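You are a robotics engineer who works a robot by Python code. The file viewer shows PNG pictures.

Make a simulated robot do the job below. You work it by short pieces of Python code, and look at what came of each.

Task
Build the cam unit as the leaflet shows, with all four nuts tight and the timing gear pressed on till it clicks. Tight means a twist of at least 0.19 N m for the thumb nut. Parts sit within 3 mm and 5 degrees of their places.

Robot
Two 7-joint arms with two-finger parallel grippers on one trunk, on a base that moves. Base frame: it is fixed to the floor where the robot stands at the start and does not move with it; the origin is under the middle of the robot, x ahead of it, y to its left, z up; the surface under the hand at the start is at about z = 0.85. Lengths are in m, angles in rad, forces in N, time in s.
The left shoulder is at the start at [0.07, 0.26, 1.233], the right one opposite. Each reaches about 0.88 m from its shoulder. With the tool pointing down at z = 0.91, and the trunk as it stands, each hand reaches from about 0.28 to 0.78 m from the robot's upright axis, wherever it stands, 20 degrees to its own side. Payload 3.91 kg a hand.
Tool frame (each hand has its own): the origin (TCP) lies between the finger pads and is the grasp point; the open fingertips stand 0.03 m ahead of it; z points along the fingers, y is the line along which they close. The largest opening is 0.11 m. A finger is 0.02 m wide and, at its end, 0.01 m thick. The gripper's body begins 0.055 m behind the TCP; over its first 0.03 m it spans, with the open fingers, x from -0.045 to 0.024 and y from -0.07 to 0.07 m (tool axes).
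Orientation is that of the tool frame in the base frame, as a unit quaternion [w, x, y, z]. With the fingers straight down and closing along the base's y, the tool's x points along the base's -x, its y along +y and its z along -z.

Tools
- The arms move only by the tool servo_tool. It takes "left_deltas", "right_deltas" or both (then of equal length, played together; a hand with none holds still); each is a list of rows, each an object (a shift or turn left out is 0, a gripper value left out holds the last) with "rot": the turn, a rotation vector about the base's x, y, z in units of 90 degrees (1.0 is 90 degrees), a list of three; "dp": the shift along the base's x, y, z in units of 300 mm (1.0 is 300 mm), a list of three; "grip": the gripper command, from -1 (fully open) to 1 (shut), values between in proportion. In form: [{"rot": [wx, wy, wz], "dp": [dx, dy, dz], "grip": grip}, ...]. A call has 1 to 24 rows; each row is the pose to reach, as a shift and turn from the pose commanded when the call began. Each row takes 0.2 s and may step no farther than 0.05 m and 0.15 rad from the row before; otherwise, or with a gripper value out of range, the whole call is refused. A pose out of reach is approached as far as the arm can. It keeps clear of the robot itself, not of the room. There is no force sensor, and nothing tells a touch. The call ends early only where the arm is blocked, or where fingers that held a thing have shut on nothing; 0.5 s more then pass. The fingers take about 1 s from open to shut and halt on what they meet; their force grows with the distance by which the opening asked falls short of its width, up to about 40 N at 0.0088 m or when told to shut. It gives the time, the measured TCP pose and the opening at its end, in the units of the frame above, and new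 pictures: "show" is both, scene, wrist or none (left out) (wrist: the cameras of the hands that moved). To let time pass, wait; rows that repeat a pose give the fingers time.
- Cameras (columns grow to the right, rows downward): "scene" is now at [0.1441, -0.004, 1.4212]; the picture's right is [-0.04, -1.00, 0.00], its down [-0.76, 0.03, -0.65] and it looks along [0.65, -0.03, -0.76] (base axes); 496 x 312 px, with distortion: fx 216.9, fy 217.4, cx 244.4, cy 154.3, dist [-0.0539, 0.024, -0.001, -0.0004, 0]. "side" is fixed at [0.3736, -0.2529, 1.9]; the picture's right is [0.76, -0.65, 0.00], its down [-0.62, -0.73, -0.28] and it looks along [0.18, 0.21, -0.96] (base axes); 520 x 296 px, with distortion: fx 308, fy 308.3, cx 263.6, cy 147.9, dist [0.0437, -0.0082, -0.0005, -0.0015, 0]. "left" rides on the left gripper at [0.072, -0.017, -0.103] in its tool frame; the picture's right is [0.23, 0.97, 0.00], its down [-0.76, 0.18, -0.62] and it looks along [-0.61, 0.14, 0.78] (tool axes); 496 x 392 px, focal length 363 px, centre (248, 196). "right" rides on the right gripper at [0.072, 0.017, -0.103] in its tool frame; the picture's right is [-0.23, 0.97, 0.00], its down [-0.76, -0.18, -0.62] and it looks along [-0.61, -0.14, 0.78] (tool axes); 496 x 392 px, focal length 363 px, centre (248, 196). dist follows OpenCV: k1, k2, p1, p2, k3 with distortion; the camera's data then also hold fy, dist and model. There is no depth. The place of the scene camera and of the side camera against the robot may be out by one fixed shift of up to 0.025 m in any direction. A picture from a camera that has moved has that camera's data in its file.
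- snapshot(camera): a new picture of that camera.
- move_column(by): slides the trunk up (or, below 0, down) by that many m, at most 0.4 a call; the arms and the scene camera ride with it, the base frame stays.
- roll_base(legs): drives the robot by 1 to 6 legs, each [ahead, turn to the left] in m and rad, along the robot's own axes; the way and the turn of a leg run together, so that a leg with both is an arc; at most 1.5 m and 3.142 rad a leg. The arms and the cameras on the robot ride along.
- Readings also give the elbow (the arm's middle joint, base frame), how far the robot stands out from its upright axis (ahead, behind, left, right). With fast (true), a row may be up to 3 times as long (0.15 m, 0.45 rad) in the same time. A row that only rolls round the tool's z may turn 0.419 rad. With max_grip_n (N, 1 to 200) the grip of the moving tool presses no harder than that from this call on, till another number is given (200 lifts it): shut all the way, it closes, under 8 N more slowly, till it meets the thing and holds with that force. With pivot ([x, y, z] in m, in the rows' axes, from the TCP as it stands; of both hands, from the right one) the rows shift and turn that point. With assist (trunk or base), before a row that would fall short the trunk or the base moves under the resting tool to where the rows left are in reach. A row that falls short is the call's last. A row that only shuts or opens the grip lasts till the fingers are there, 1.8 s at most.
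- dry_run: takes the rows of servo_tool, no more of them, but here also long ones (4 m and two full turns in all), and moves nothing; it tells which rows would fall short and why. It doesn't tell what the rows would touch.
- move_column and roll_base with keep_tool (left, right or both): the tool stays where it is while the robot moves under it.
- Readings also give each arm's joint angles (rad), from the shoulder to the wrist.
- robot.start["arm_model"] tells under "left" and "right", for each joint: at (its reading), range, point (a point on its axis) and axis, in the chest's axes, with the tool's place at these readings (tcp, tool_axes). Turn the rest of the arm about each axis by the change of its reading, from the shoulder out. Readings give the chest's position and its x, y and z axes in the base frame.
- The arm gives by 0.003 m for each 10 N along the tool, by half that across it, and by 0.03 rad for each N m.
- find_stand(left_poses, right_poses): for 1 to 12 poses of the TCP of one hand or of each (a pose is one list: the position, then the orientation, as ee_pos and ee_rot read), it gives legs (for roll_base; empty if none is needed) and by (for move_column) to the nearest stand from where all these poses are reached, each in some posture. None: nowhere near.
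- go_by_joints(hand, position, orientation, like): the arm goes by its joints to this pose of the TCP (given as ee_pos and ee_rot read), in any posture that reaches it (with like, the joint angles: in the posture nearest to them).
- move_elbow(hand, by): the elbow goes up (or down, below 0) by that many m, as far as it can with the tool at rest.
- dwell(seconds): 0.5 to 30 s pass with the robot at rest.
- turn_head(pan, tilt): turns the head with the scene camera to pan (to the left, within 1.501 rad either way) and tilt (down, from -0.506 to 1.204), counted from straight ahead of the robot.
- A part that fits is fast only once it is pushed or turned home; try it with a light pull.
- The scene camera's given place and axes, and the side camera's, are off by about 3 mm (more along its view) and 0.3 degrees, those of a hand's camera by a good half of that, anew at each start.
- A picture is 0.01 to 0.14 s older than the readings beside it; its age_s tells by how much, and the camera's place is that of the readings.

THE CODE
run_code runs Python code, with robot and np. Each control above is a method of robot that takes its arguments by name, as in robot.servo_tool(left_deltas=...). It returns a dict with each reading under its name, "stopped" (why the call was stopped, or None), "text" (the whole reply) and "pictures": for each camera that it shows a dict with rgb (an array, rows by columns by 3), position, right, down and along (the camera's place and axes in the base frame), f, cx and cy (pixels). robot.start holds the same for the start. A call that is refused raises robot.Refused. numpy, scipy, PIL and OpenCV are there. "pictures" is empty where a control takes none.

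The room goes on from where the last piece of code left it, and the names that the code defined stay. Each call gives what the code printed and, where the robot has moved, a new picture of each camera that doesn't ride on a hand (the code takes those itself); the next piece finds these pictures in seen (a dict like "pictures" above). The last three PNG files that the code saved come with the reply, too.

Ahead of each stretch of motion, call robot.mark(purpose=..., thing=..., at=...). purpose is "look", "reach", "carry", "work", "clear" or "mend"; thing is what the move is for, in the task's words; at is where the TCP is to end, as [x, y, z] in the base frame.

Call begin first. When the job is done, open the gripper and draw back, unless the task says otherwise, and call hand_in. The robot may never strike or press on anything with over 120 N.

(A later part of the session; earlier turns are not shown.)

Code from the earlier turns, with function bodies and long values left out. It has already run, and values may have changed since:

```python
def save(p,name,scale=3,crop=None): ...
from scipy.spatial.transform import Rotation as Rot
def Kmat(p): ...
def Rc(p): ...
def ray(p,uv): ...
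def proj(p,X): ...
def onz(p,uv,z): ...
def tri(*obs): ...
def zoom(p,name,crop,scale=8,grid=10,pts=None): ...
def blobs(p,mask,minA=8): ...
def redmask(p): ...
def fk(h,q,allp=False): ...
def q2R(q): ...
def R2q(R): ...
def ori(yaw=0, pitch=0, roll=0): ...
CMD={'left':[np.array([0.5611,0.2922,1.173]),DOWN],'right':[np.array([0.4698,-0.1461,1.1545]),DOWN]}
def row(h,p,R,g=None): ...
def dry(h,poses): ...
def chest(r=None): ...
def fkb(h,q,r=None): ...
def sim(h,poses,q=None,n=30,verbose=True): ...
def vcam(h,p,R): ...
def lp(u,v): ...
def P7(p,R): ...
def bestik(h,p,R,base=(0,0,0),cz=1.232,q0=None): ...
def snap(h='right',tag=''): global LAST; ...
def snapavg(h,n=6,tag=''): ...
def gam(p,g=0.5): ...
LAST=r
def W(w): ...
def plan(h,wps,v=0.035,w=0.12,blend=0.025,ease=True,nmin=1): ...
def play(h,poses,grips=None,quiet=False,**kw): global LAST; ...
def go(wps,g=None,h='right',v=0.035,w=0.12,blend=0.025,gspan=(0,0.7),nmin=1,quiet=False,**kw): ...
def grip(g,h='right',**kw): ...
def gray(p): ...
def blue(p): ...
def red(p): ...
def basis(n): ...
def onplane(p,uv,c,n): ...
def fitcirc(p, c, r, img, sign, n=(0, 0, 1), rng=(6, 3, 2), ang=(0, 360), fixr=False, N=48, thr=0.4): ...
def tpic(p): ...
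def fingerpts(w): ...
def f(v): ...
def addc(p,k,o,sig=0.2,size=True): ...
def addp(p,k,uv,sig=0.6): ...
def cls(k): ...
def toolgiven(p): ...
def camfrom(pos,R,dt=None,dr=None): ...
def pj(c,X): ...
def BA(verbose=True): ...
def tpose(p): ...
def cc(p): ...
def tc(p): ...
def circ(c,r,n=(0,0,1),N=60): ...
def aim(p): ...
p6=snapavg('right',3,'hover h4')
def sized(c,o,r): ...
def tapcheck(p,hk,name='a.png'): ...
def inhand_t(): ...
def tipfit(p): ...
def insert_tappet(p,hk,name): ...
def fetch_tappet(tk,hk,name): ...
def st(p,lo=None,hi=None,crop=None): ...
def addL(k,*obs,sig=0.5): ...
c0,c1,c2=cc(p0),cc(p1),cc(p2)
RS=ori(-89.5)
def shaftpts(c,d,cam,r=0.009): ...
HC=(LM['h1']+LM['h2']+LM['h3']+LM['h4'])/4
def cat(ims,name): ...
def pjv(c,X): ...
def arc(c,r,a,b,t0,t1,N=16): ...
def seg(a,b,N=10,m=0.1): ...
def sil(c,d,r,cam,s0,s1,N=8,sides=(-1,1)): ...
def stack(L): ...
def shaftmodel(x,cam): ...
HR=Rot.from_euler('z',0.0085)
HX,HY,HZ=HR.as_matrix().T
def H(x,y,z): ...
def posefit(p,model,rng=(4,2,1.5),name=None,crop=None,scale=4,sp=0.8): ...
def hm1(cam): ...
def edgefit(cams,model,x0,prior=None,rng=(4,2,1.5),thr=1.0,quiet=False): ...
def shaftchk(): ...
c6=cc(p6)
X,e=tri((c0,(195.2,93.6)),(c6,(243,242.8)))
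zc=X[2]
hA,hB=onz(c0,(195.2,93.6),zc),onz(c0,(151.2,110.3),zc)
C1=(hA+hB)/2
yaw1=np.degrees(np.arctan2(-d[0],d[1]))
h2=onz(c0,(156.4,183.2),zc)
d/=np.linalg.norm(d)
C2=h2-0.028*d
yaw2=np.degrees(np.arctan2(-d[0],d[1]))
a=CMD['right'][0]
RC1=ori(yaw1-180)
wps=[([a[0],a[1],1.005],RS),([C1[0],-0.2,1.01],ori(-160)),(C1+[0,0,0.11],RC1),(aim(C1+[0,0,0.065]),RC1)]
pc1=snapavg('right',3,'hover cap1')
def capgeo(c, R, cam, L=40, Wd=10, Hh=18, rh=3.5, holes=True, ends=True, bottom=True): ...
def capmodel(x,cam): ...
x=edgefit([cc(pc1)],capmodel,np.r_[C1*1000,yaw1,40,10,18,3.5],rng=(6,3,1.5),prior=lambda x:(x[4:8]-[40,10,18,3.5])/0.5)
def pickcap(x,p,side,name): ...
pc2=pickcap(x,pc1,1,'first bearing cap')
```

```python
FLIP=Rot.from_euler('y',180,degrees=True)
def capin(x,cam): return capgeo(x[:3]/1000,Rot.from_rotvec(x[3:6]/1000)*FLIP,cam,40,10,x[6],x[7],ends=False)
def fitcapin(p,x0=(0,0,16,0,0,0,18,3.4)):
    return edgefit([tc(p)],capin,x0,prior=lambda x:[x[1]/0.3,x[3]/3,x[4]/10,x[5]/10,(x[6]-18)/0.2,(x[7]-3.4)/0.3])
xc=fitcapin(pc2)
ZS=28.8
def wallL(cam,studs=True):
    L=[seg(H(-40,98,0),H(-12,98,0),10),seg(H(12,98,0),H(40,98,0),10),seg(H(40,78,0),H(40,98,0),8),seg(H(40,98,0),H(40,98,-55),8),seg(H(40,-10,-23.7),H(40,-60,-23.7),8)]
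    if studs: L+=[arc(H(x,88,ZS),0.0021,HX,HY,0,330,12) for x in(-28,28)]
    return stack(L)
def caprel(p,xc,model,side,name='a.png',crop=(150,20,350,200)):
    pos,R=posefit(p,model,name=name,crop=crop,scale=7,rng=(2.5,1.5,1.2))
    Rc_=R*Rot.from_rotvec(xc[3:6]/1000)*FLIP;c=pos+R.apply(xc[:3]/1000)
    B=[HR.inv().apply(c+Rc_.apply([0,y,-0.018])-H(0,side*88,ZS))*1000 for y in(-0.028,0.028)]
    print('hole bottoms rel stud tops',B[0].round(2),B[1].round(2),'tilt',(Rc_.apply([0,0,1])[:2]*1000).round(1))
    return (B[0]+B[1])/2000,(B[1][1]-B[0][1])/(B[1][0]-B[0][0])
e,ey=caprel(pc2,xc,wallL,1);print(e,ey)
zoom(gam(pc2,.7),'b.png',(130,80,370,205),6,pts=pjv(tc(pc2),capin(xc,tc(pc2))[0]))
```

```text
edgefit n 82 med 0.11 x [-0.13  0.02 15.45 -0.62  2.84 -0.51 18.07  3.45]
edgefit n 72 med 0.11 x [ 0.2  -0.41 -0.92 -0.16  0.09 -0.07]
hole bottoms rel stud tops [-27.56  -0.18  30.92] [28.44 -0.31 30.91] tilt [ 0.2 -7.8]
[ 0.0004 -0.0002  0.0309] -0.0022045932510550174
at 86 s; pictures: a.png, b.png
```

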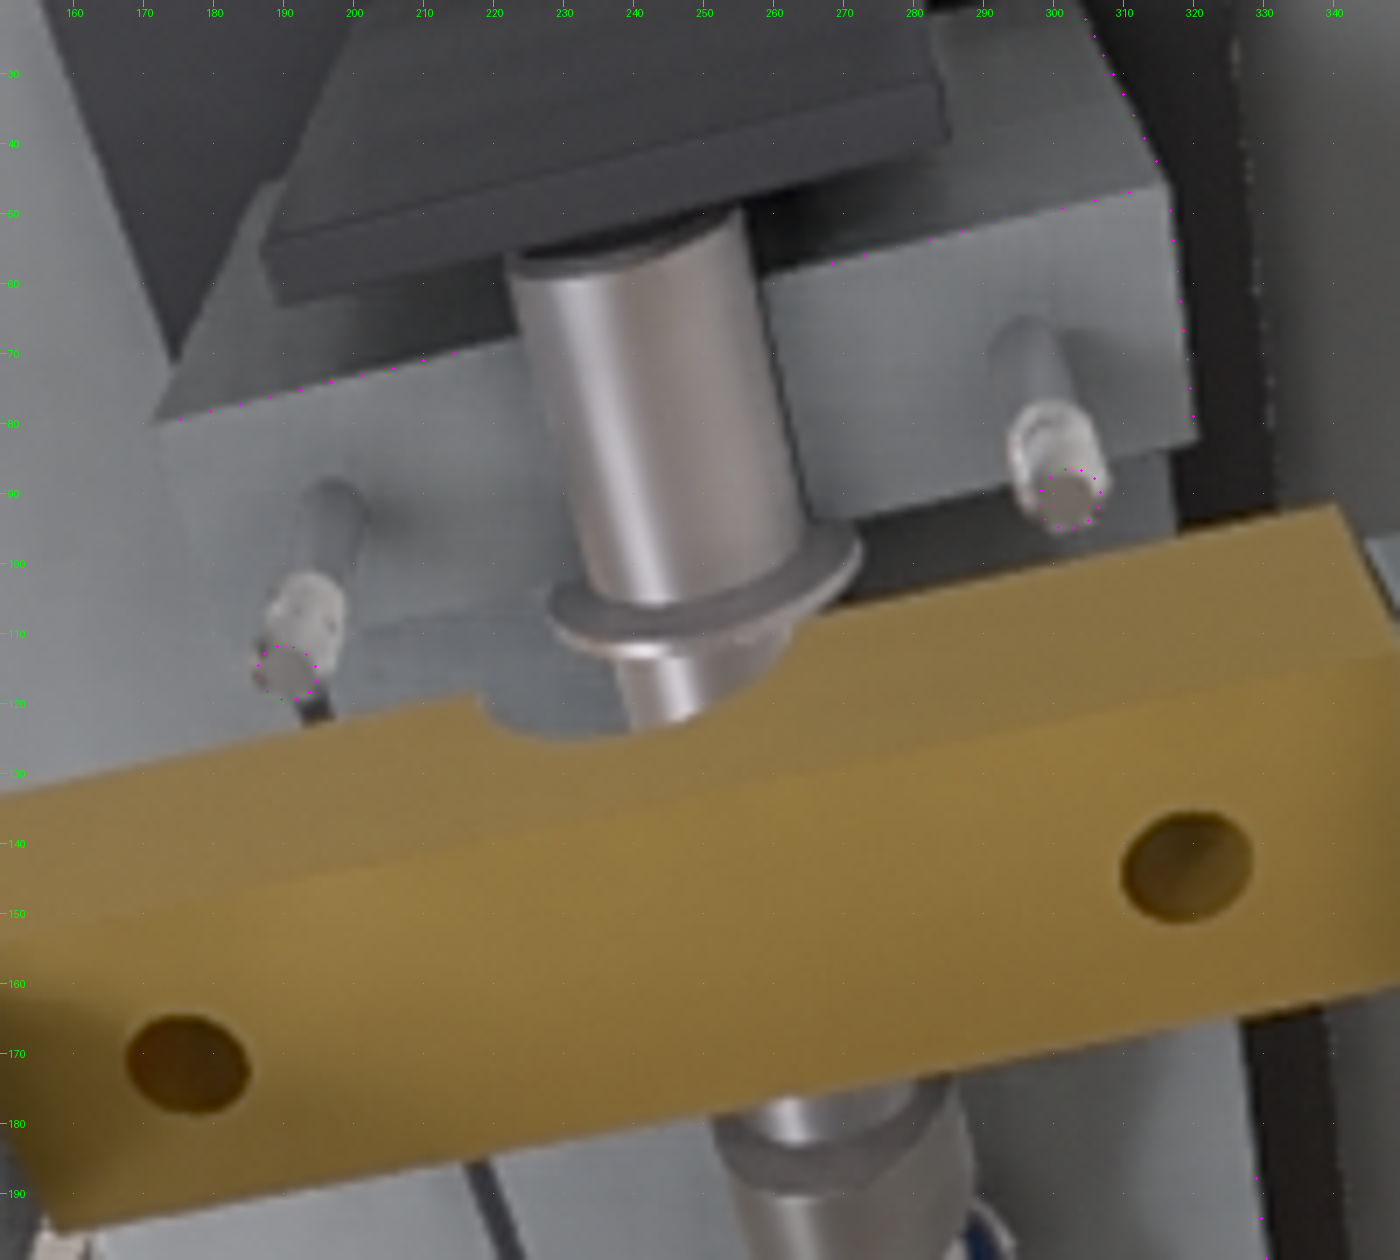

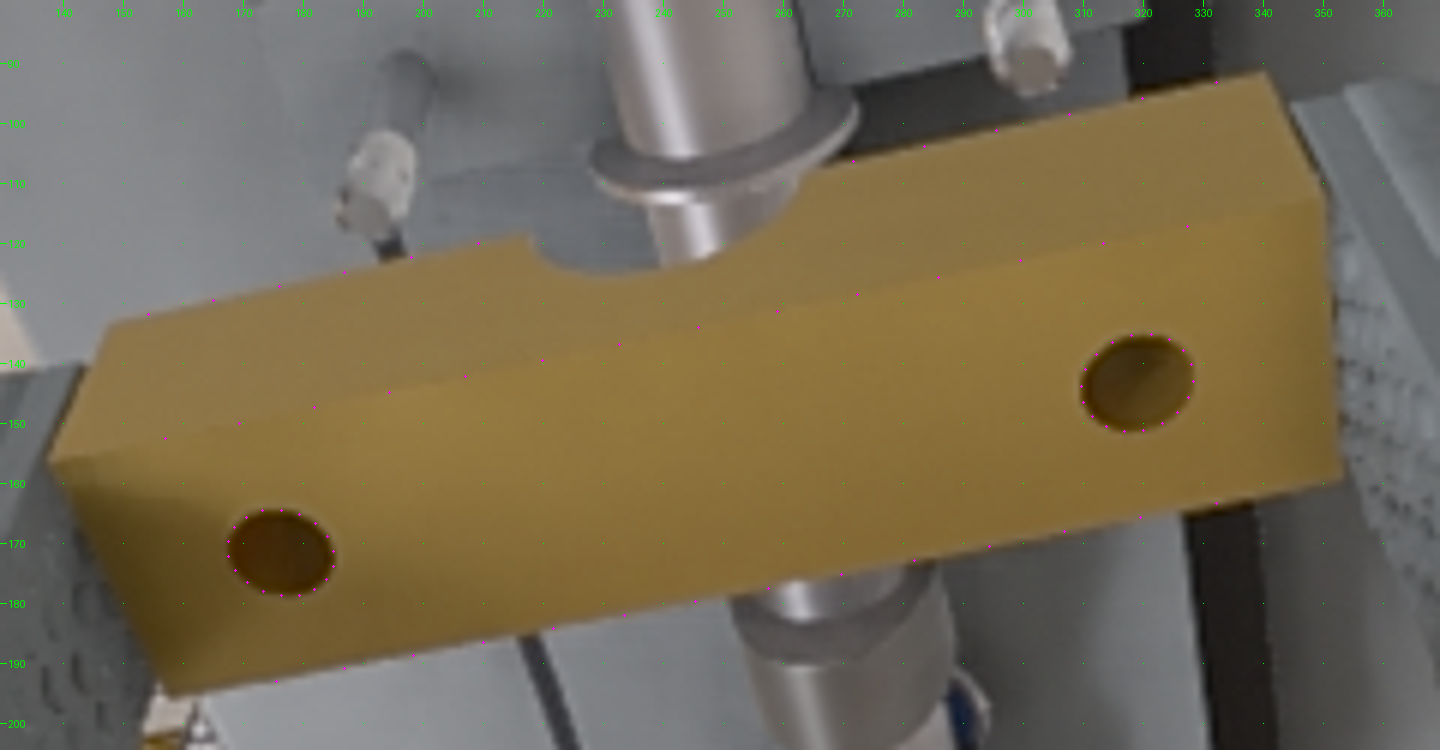

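```python
Rk=Rot.from_rotvec([-0.004,0,0])*RS
go([(CMD['right'][0]-HR.apply(e)+[0,0,0.002],Rk)],v=0.012)
pc3=snapavg('right',3,'cap low')
wl=lambda cam: stack([seg(H(-40,98,0),H(-12,98,0),10),seg(H(12,98,0),H(40,98,0),10),seg(H(40,86,0),H(40,98,0),8),seg(H(40,98,0),H(40,98,-55),8),seg(H(-40,98,0),H(-40,98,-55),8),seg(H(40,20,-23.7),H(40,-30,-23.7),8)])
e,ey=caprel(pc3,xc,wl,1);print(e,ey)
```

```text
t 87.4 cmd [0.5746 0.0501 0.9886] err mm [-1.3 -0.7 -0.2] mrad [-2.  3.  3.] w 0.0801 q [2.292, 0.407, -2.105, 1.962, -1.126, 0.525, -1.648] elb [0.4451, -0.1521, 1.3181] cz 1.0927
edgefit n 57 med 0.09 x [-0.26 -0.51 -0.26 -0.06 -0.01  0.09]
hole bottoms rel stud tops [-28.86  -0.94   2.84] [27.14 -0.62  2.71] tilt [2.2 1.2]
[-0.0009 -0.0008  0.0028] 0.005679312548415834
at 87 s; pictures: scene, side, a.png
```

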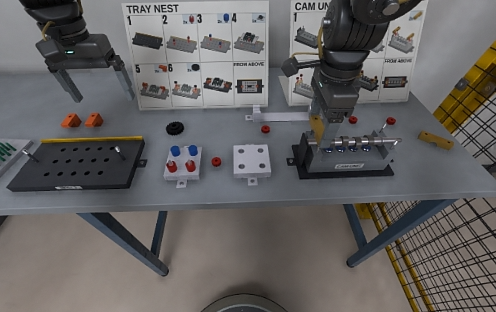

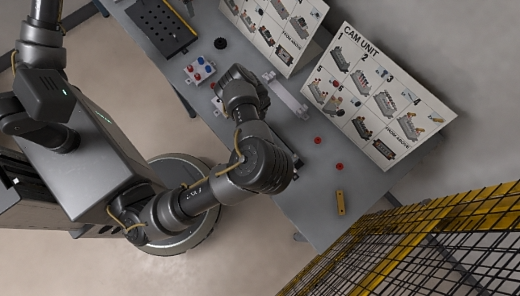

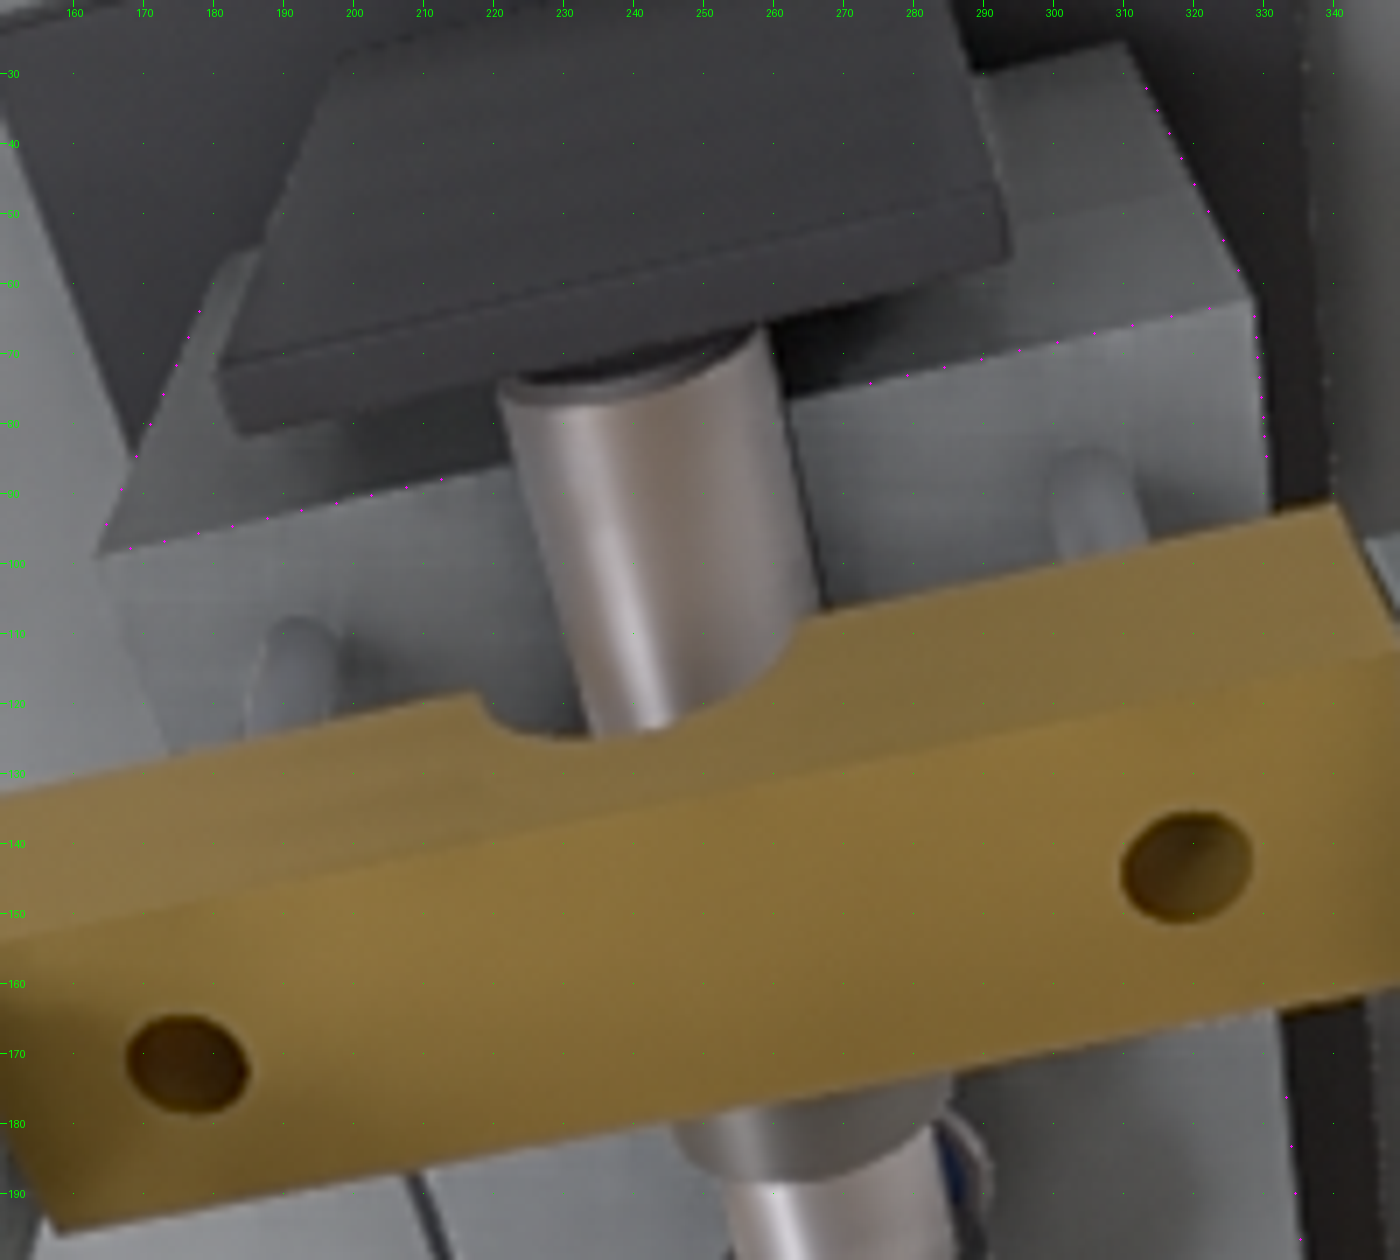

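```python
Rk=Rot.from_rotvec([0,0,-0.004])*Rk
go([(CMD['right'][0]-HR.apply(e)+[0,0,0.0007],Rk)],v=0.012)
q=snapavg('right',2,'cap low');e,ey=caprel(q,xc,wl,1)
if np.abs(e[:2]).max()<0.0006:
    a=CMD['right'][0]-[e[0],e[1],0]
    play('right',[(a+[0,0,z],Rk) for z in(-0.0005,-0.0025,-0.005)])
    q=snapavg('right',2,'cap on');xc2=fitcapin(q,xc);e,ey=caprel(q,xc2,wl,1)
```

```text
t 88.1 cmd [0.5754 0.0508 0.9865] err mm [ 0.1 -0.8 -0.5] mrad [-0.  4.  1.] w 0.0801 q [2.286, 0.405, -2.105, 1.96, -1.126, 0.522, -1.637] elb [0.4491, -0.1496, 1.3154] cz 1.0927
edgefit n 58 med 0.09 x [-0.96 -0.25  0.36 -0.    0.14  0.09]
hole bottoms rel stud tops [-28.61   0.45   0.64] [27.39  0.28  0.58] tilt [1.1 1.2]
at 88 s; pictures: scene, side, a.png
```

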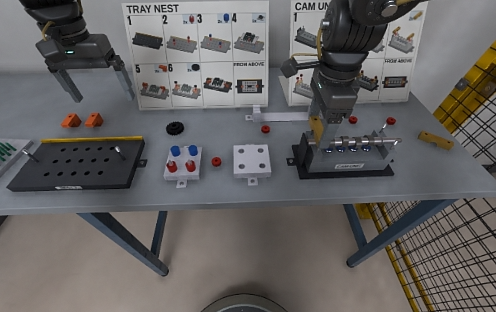

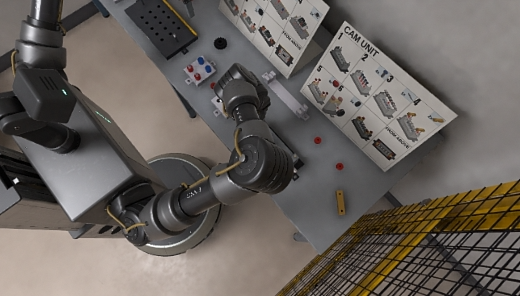

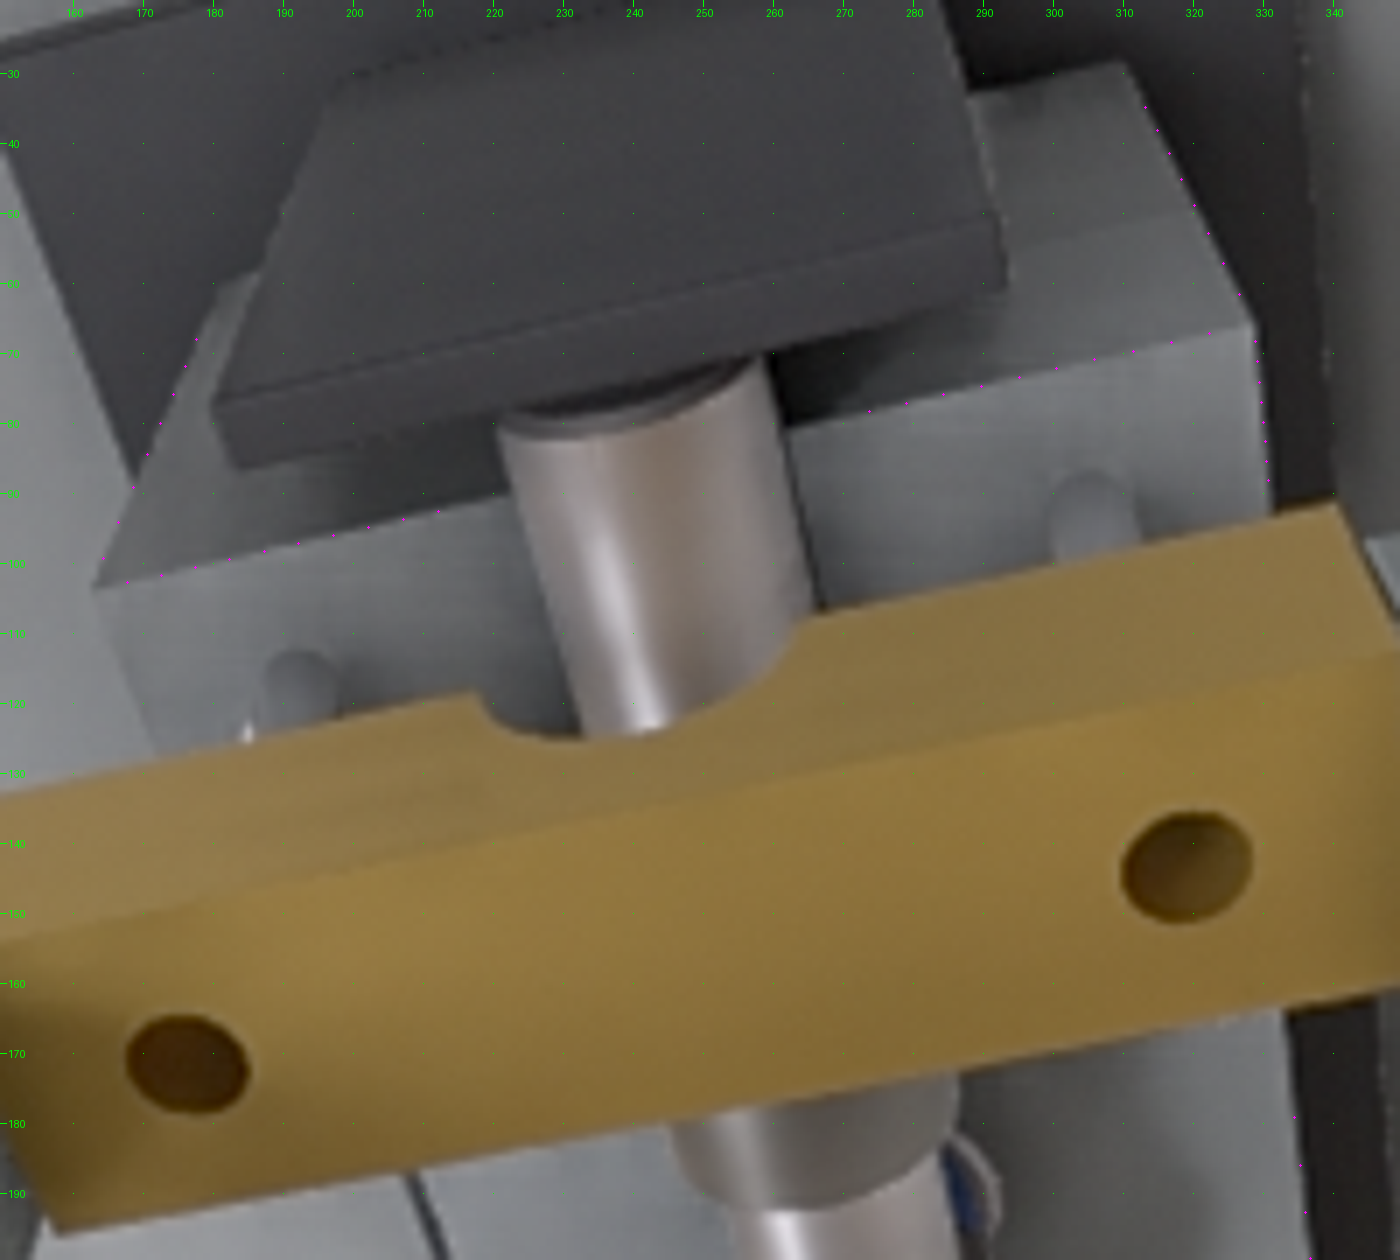

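```python
a=CMD['right'][0]-[e[0],e[1]*0.7,0]
play('right',[(a+[0,0,z],Rk) for z in(-0.0003,-0.002,-0.005)])
q=snapavg('right',2,'cap on');xc2=fitcapin(q,xc);e,ey=caprel(q,xc2,wl,1)
```

```text
t 89.1 cmd [0.576  0.0506 0.9815] err mm [ 0.3  0.2 -0.3] mrad [-0.  4.  1.] w 0.0801 q [2.276, 0.403, -2.107, 1.958, -1.122, 0.511, -1.639] elb [0.4483, -0.1496, 1.3131] cz 1.0927
edgefit n 82 med 0.1 x [-0.08  0.02 15.38 -0.5   3.6   0.25 18.07  3.42]
edgefit n 58 med 0.1 x [-0.45 -0.15  0.09  0.01 -0.05 -0.06]
hole bottoms rel stud tops [-27.33   0.56  -3.68] [28.67  0.37 -3.89] tilt [3.7 1.3]
at 89 s; pictures: scene, side, a.png
```

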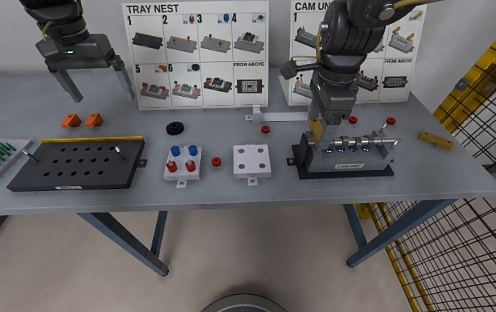

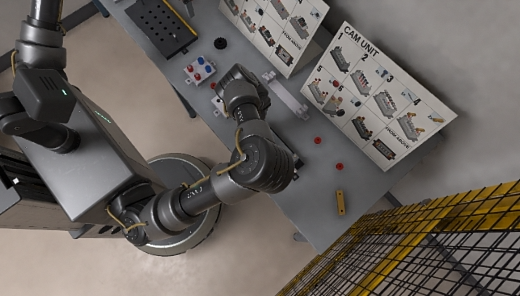

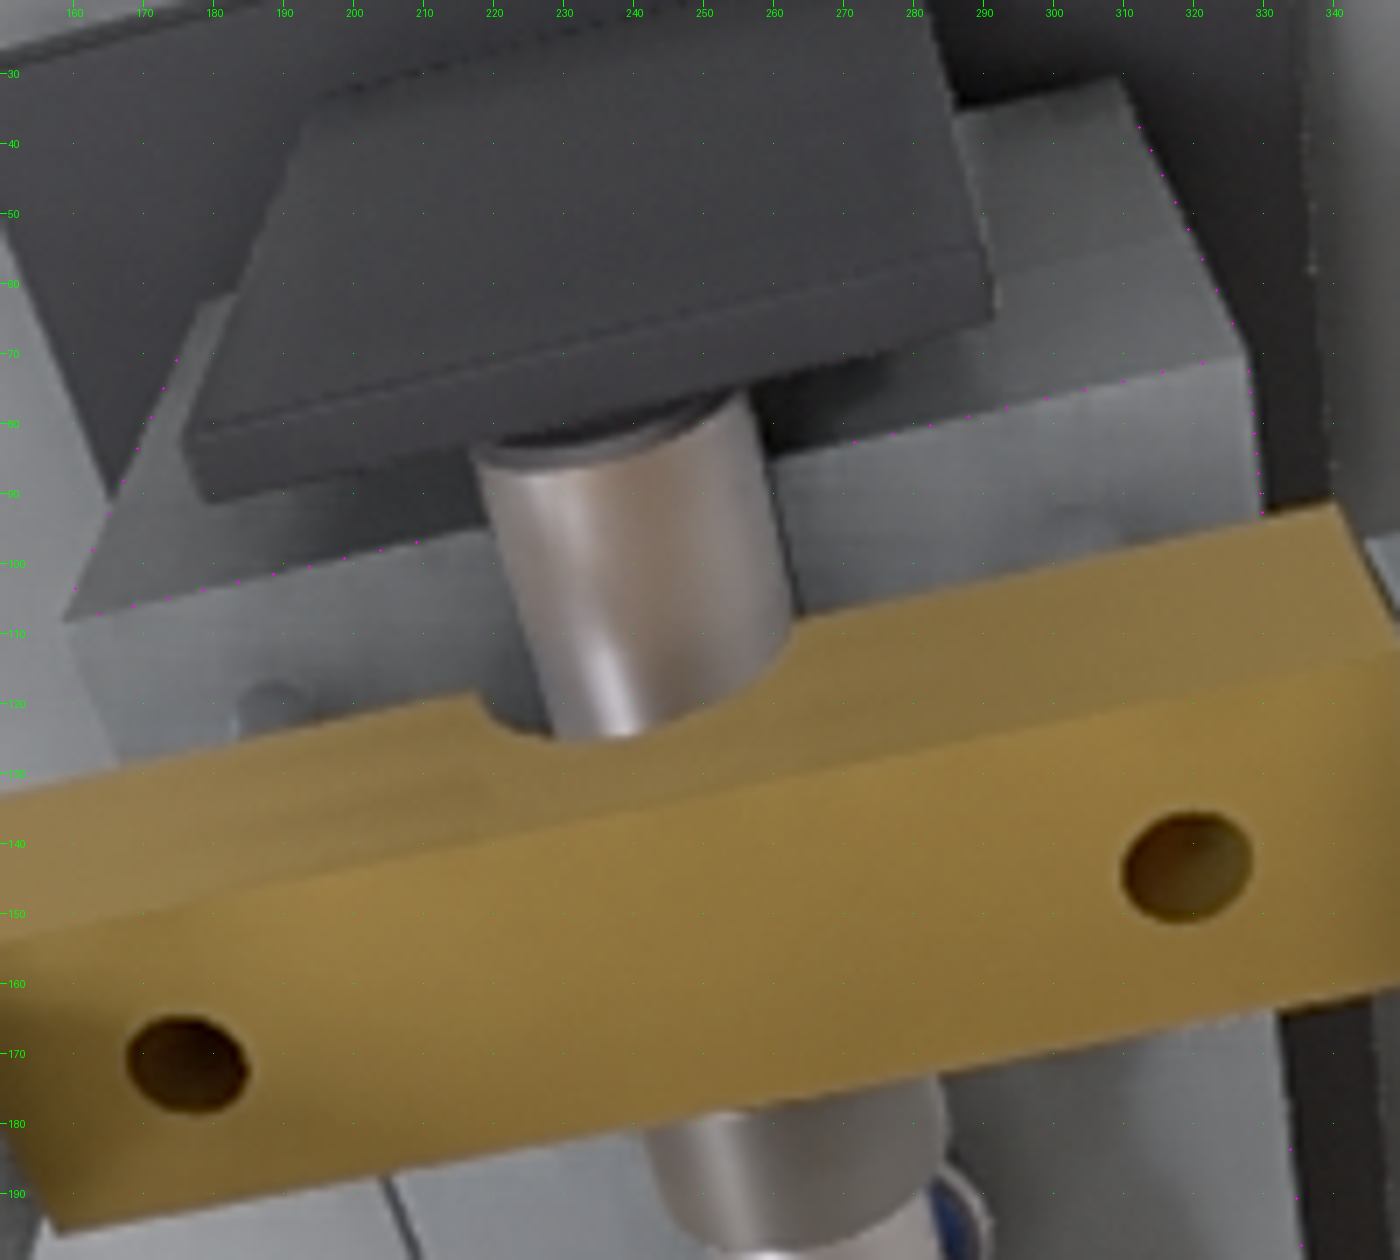

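```python
go([(CMD['right'][0]+[-0.0003,-0.0003,-0.006],Rk)],v=0.004)
q=snapavg('right',2,'cap on');xc2=fitcapin(q,xc);e,ey=caprel(q,xc2,wl,1)
if e[2]<-0.0085:
    go([(CMD['right'][0]+[0,0,-(ZS/1000+e[2])+0.0005],Rk)],v=0.007)
    q=snapavg('right',2,'cap down');xc2=fitcapin(q,xc)
    pos,R=tpose(q);print(HR.inv().apply(pos+R.apply(xc2[:3]/1000)-HC)*1000);save(gam(q,.7),'r.png',2)
```

```text
t 90.2 cmd [0.5757 0.0503 0.9755] err mm [-0.6  0.6 -0.9] mrad [-0.  1.  1.] w 0.0801 q [2.265, 0.407, -2.108, 1.969, -1.117, 0.494, -1.632] elb [0.4511, -0.1503, 1.3096] cz 1.0927
edgefit n 82 med 0.1 x [-0.08  0.03 15.37 -0.35  2.42  0.82 18.06  3.42]
edgefit n 57 med 0.1 x [-0.28 -0.53  0.33 -0.01 -0.01  0.03]
hole bottoms rel stud tops [-27.86  -0.38  -9.61] [28.13 -0.64 -9.72] tilt [2. 2.]
t 91.6 cmd [0.5757 0.0503 0.9568] err mm [-0.2 -0.6 -0.5] mrad [-0.  4.  1.] w 0.0801 q [2.225, 0.408, -2.115, 1.981, -1.105, 0.449, -1.62] elb [0.4614, -0.1524, 1.298] cz 1.0927
edgefit n 79 med 0.22 x [-0.2  -0.16 15.57 -0.32  2.1   0.21 18.08  2.99]
[ 0.3976 87.9162 18.2122]
at 92 s; pictures: scene, side, a.png, r.png
```

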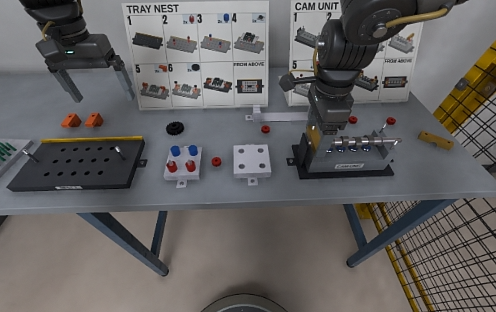

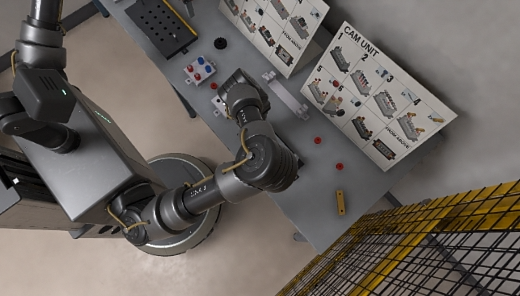

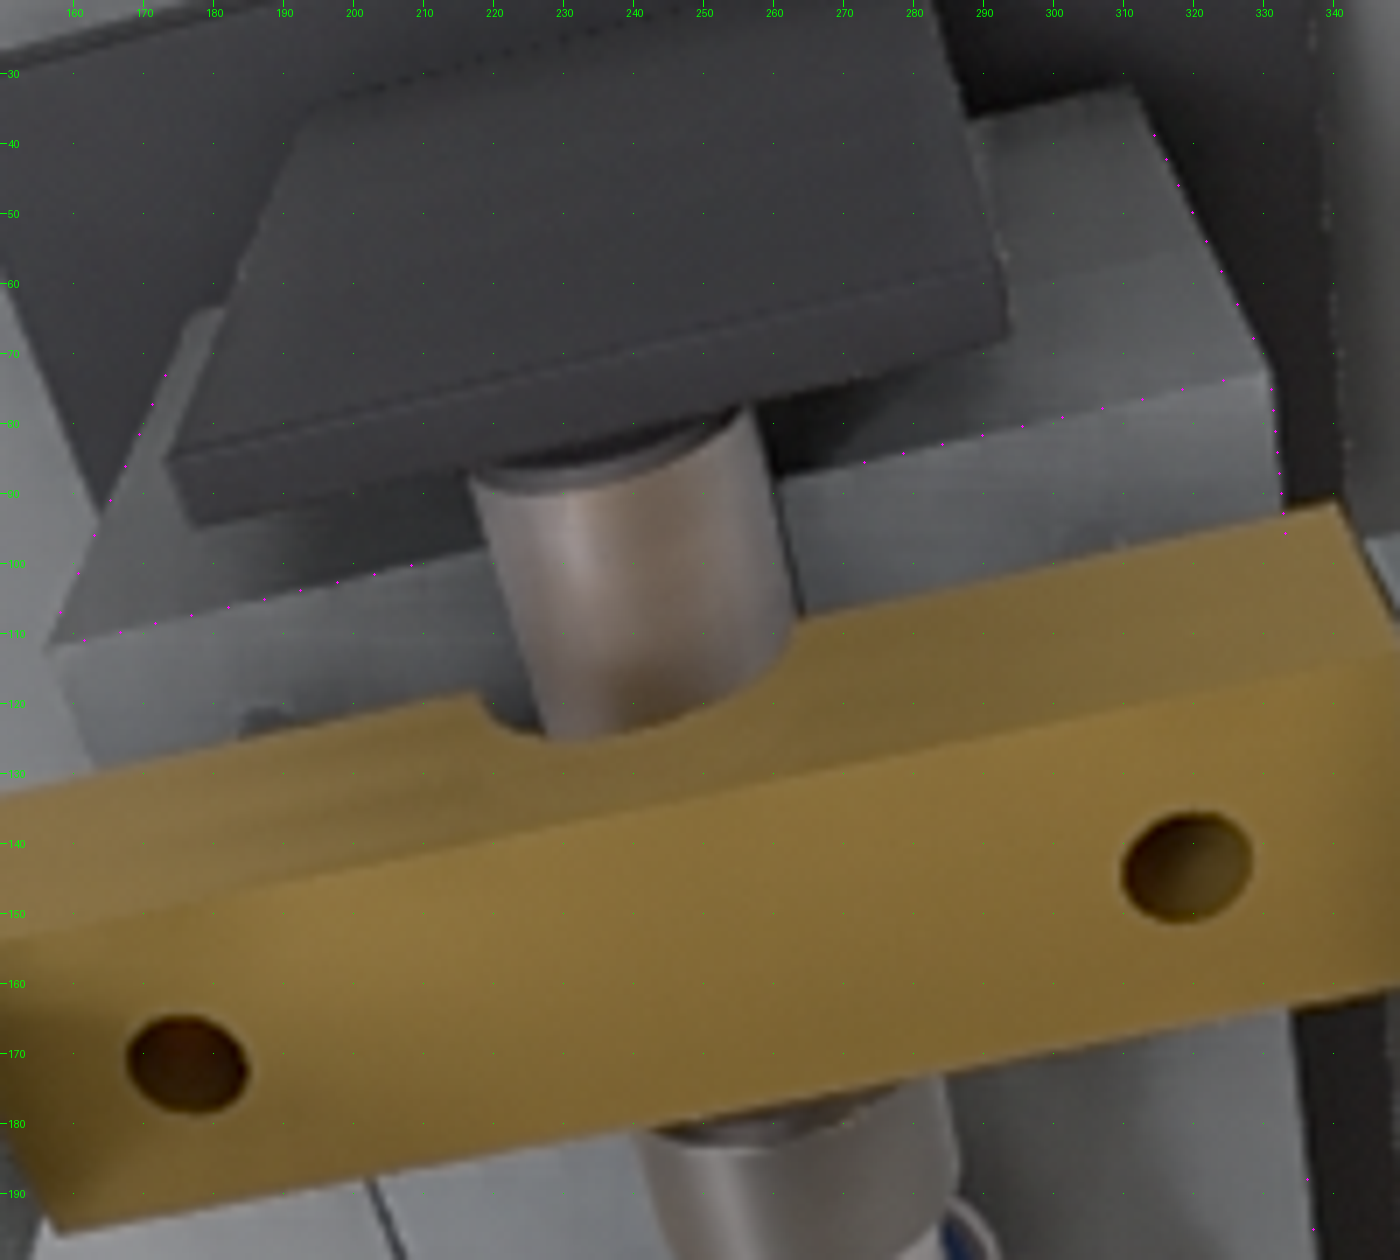

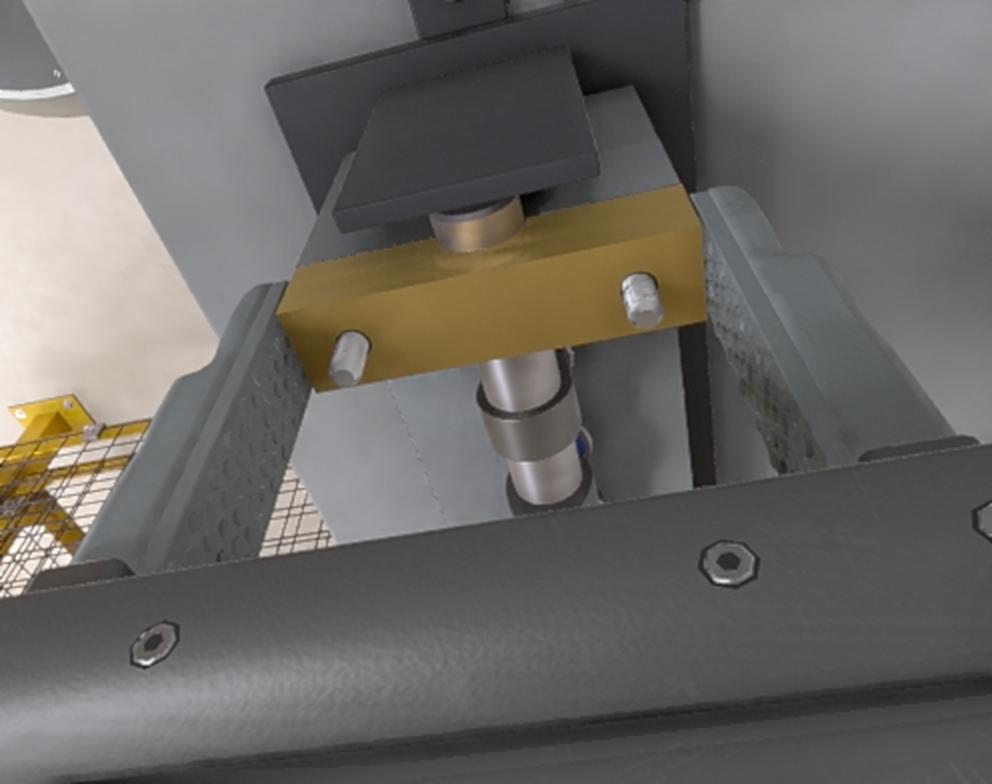

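```python
robot.mark(purpose='clear',thing='first bearing cap',at=(CMD['right'][0]+[0,0,0.05]).tolist())
grip(W(0.096))
pc4=snapavg('right',2,'cap released');save(gam(pc4,.7),'b.png',2)
a=CMD['right'][0];RC2=ori(yaw2-180)
wps=[([a[0],a[1],1.005],RS),([0.60,-0.2,1.005],ori(-175)),(C2+[0,0,0.11],RC2),(aim(C2+[0,0,0.065]),RC2)]
d=dry('right',wps+[(C2+[0,0,0.016],RC2)]);print(d)
assert 'every row' in d
robot.mark(purpose='reach',thing='second bearing cap',at=(C2+[0,0,0.017]).tolist())
go(wps,v=0.03,w=0.135,blend=0.03);print(LAST['stands out'])
pc5=snapavg('right',3,'hover cap2');save(pc5,'r.png',2)
x=edgefit([cc(pc5)],capmodel,np.r_[C2*1000,yaw2,40,10,18,3.4],rng=(8,4,1.5),prior=lambda x:(x[4:8]-[40,10,18,3.4])/0.2)
zoom(gam(pc5,.7),'a.png',(130,40,360,160),6,pts=pjv(cc(pc5),capmodel(x,cc(pc5))[0]))
```

```text
t 92.3 cmd [0.5757 0.0503 0.9568] err mm [ 0.1 -0.6 -0.7] mrad [-0.  4.  1.] w 0.0958 q [2.225, 0.408, -2.115, 1.979, -1.105, 0.449, -1.621] elb [0.4614, -0.1524, 1.298] cz 1.0927
every row is in reach
t 97.0 cmd [ 0.6322 -0.3334  0.9337] err mm [ 1.3 -0.3 -0.5] mrad [-2.  1.  0.] w 0.0958 q [2.168, 0.881, -2.403, 1.206, -1.381, 0.464, -0.672] elb [0.3929, -0.3034, 1.2185] cz 1.0932
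[0.615, 0.284, 0.501, 0.656]
edgefit n 92 med 0.1 x [ 631.79 -333.42  868.95  -37.68   40.05   10.09   17.88    3.33]
at 97 s; pictures: scene, side, b.png, r.png, a.png
```

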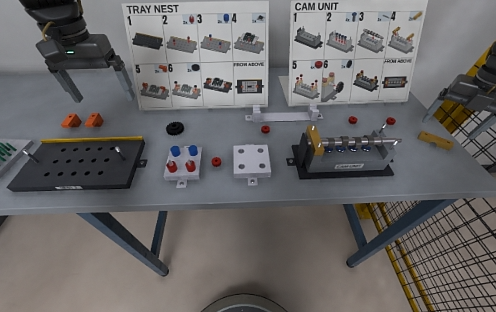

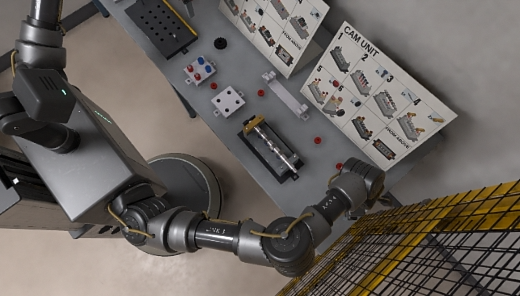

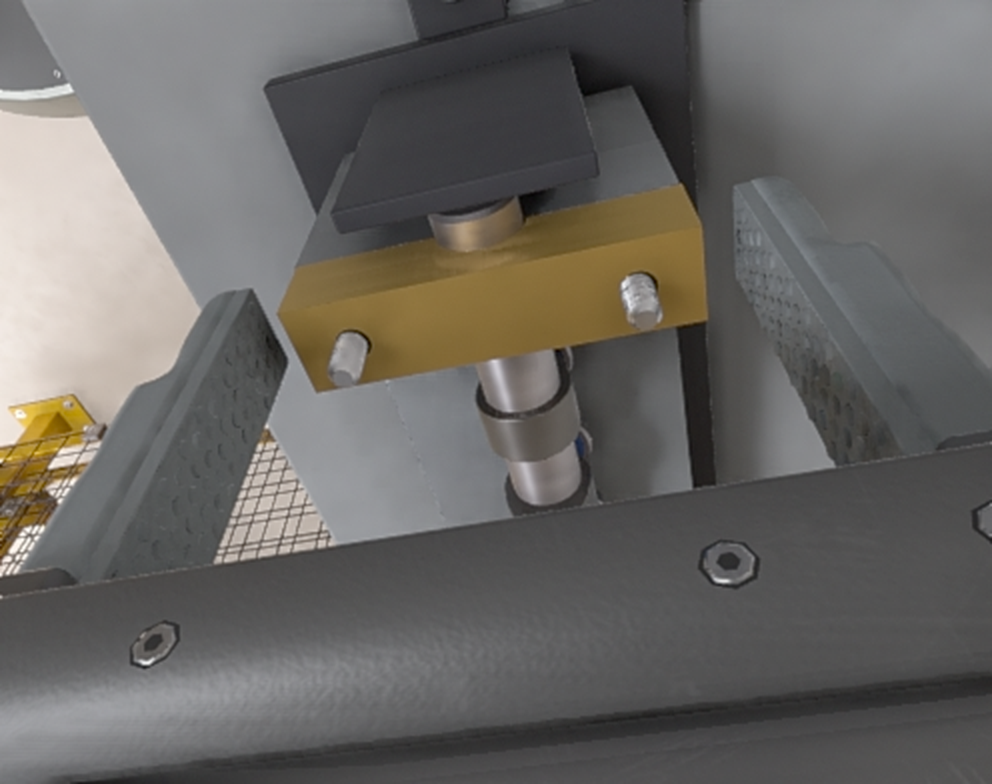

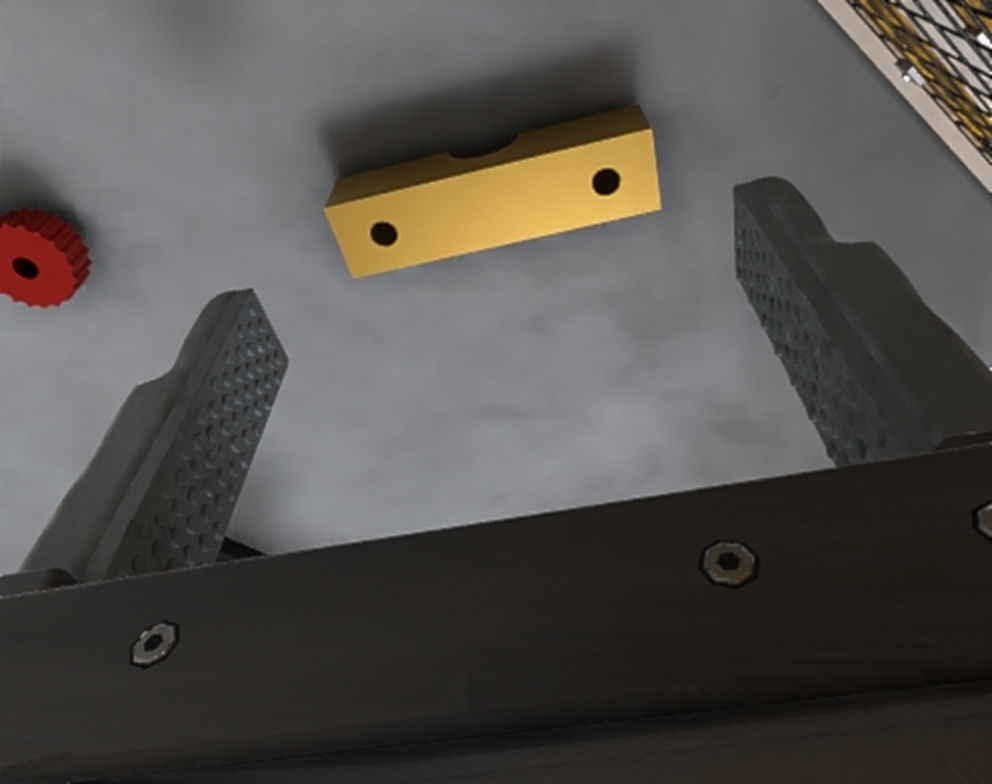

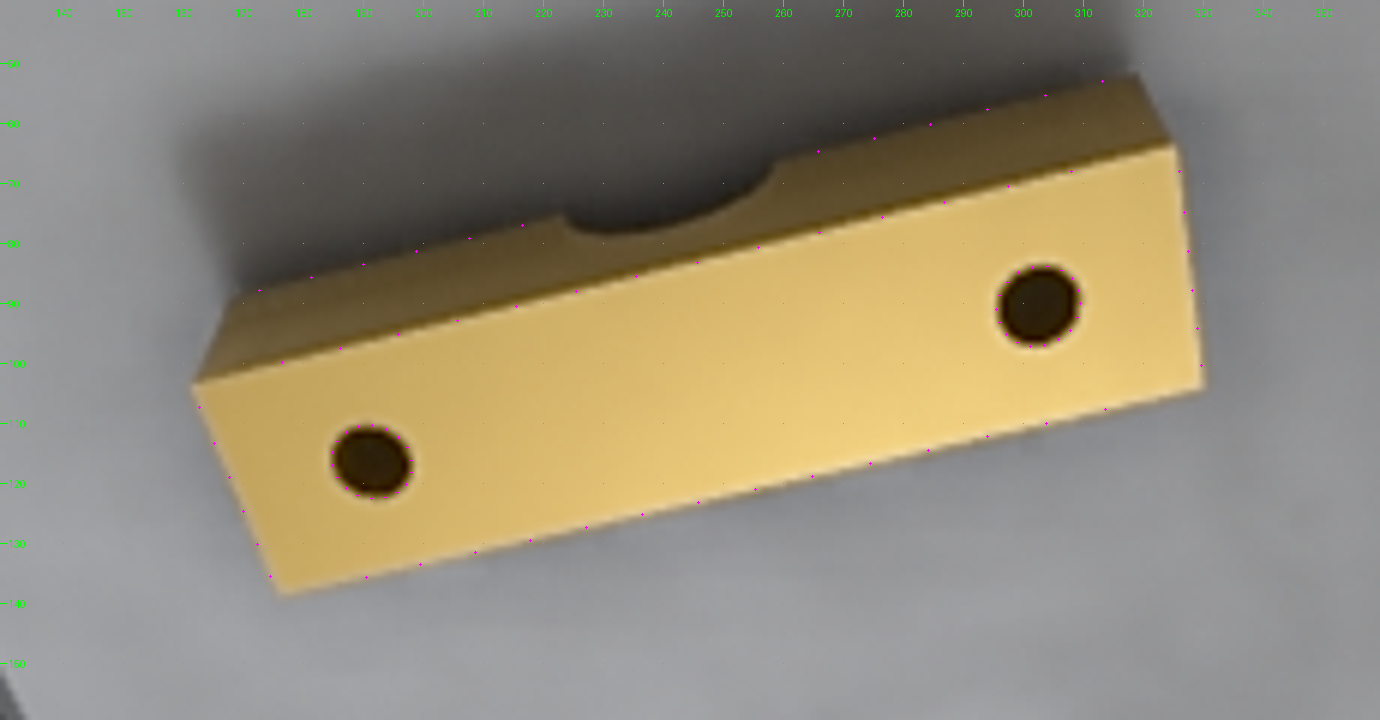

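```python
pc6=pickcap(x,pc5,-1,'second bearing cap')
xc=fitcapin(pc6)
def wallR(cam,studs=True):
    L=[seg(H(-40,-78,0),H(-15,-78,0),10),seg(H(15,-78,0),H(40,-78,0),10),seg(H(40,-78,0),H(40,-90,0),8),seg(H(40,-78,0),H(40,-78,-23),6),seg(H(40,-45,-23.7),H(40,-78,-23.7),8),seg(H(-40,-78,0),H(-40,-78,-23),6)]
    if studs: L+=[arc(H(x,-88,ZS),0.0021,HX,HY,0,330,12) for x in(-28,28)]
    return stack(L)
e,ey=caprel(pc6,xc,wallR,-1);print(e,ey)
```

```text
t 98.3 cmd [ 0.6317 -0.3331  0.8849] err mm [-0.7 -0.7 -0.7] mrad [-1. -4. -3.] w 0.0958 q [2.093, 0.915, -2.414, 1.264, -1.267, 0.417, -0.614] elb [0.3945, -0.3158, 1.1961] cz 1.0932
t 99.8 cmd [ 0.6317 -0.3331  0.8849] err mm [-0.9 -0.9 -0.9] mrad [-1. -2. -3.] w 0.0801 q [2.093, 0.915, -2.414, 1.262, -1.267, 0.419, -0.616] elb [0.3933, -0.312, 1.1935] cz 1.0932
every row is in reach
t 104.6 cmd [ 0.5765 -0.1262  1.0175] err mm [-1.1 -0.4  0.6] mrad [-3. -3. -3.] w 0.0801 q [2.499, 0.705, -2.393, 1.906, -1.229, 0.576, -2.121] elb [0.3672, -0.2594, 1.3222] cz 1.0928
edgefit n 82 med 0.09 x [ 0.91  0.03 15.56 -0.04  0.16 -1.82 18.01  3.45]
edgefit n 70 med 0.2 x [-1.01 -0.24 -0.42 -0.19  0.07 -0.12]
hole bottoms rel stud tops [-29.36   0.27  31.72] [26.64  0.26 31.84] tilt [-2.2  2.4]
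[-0.0014  0.0003  0.0318] -0.00011589659242074126
at 105 s; pictures: scene, side, r.png, a.png
```

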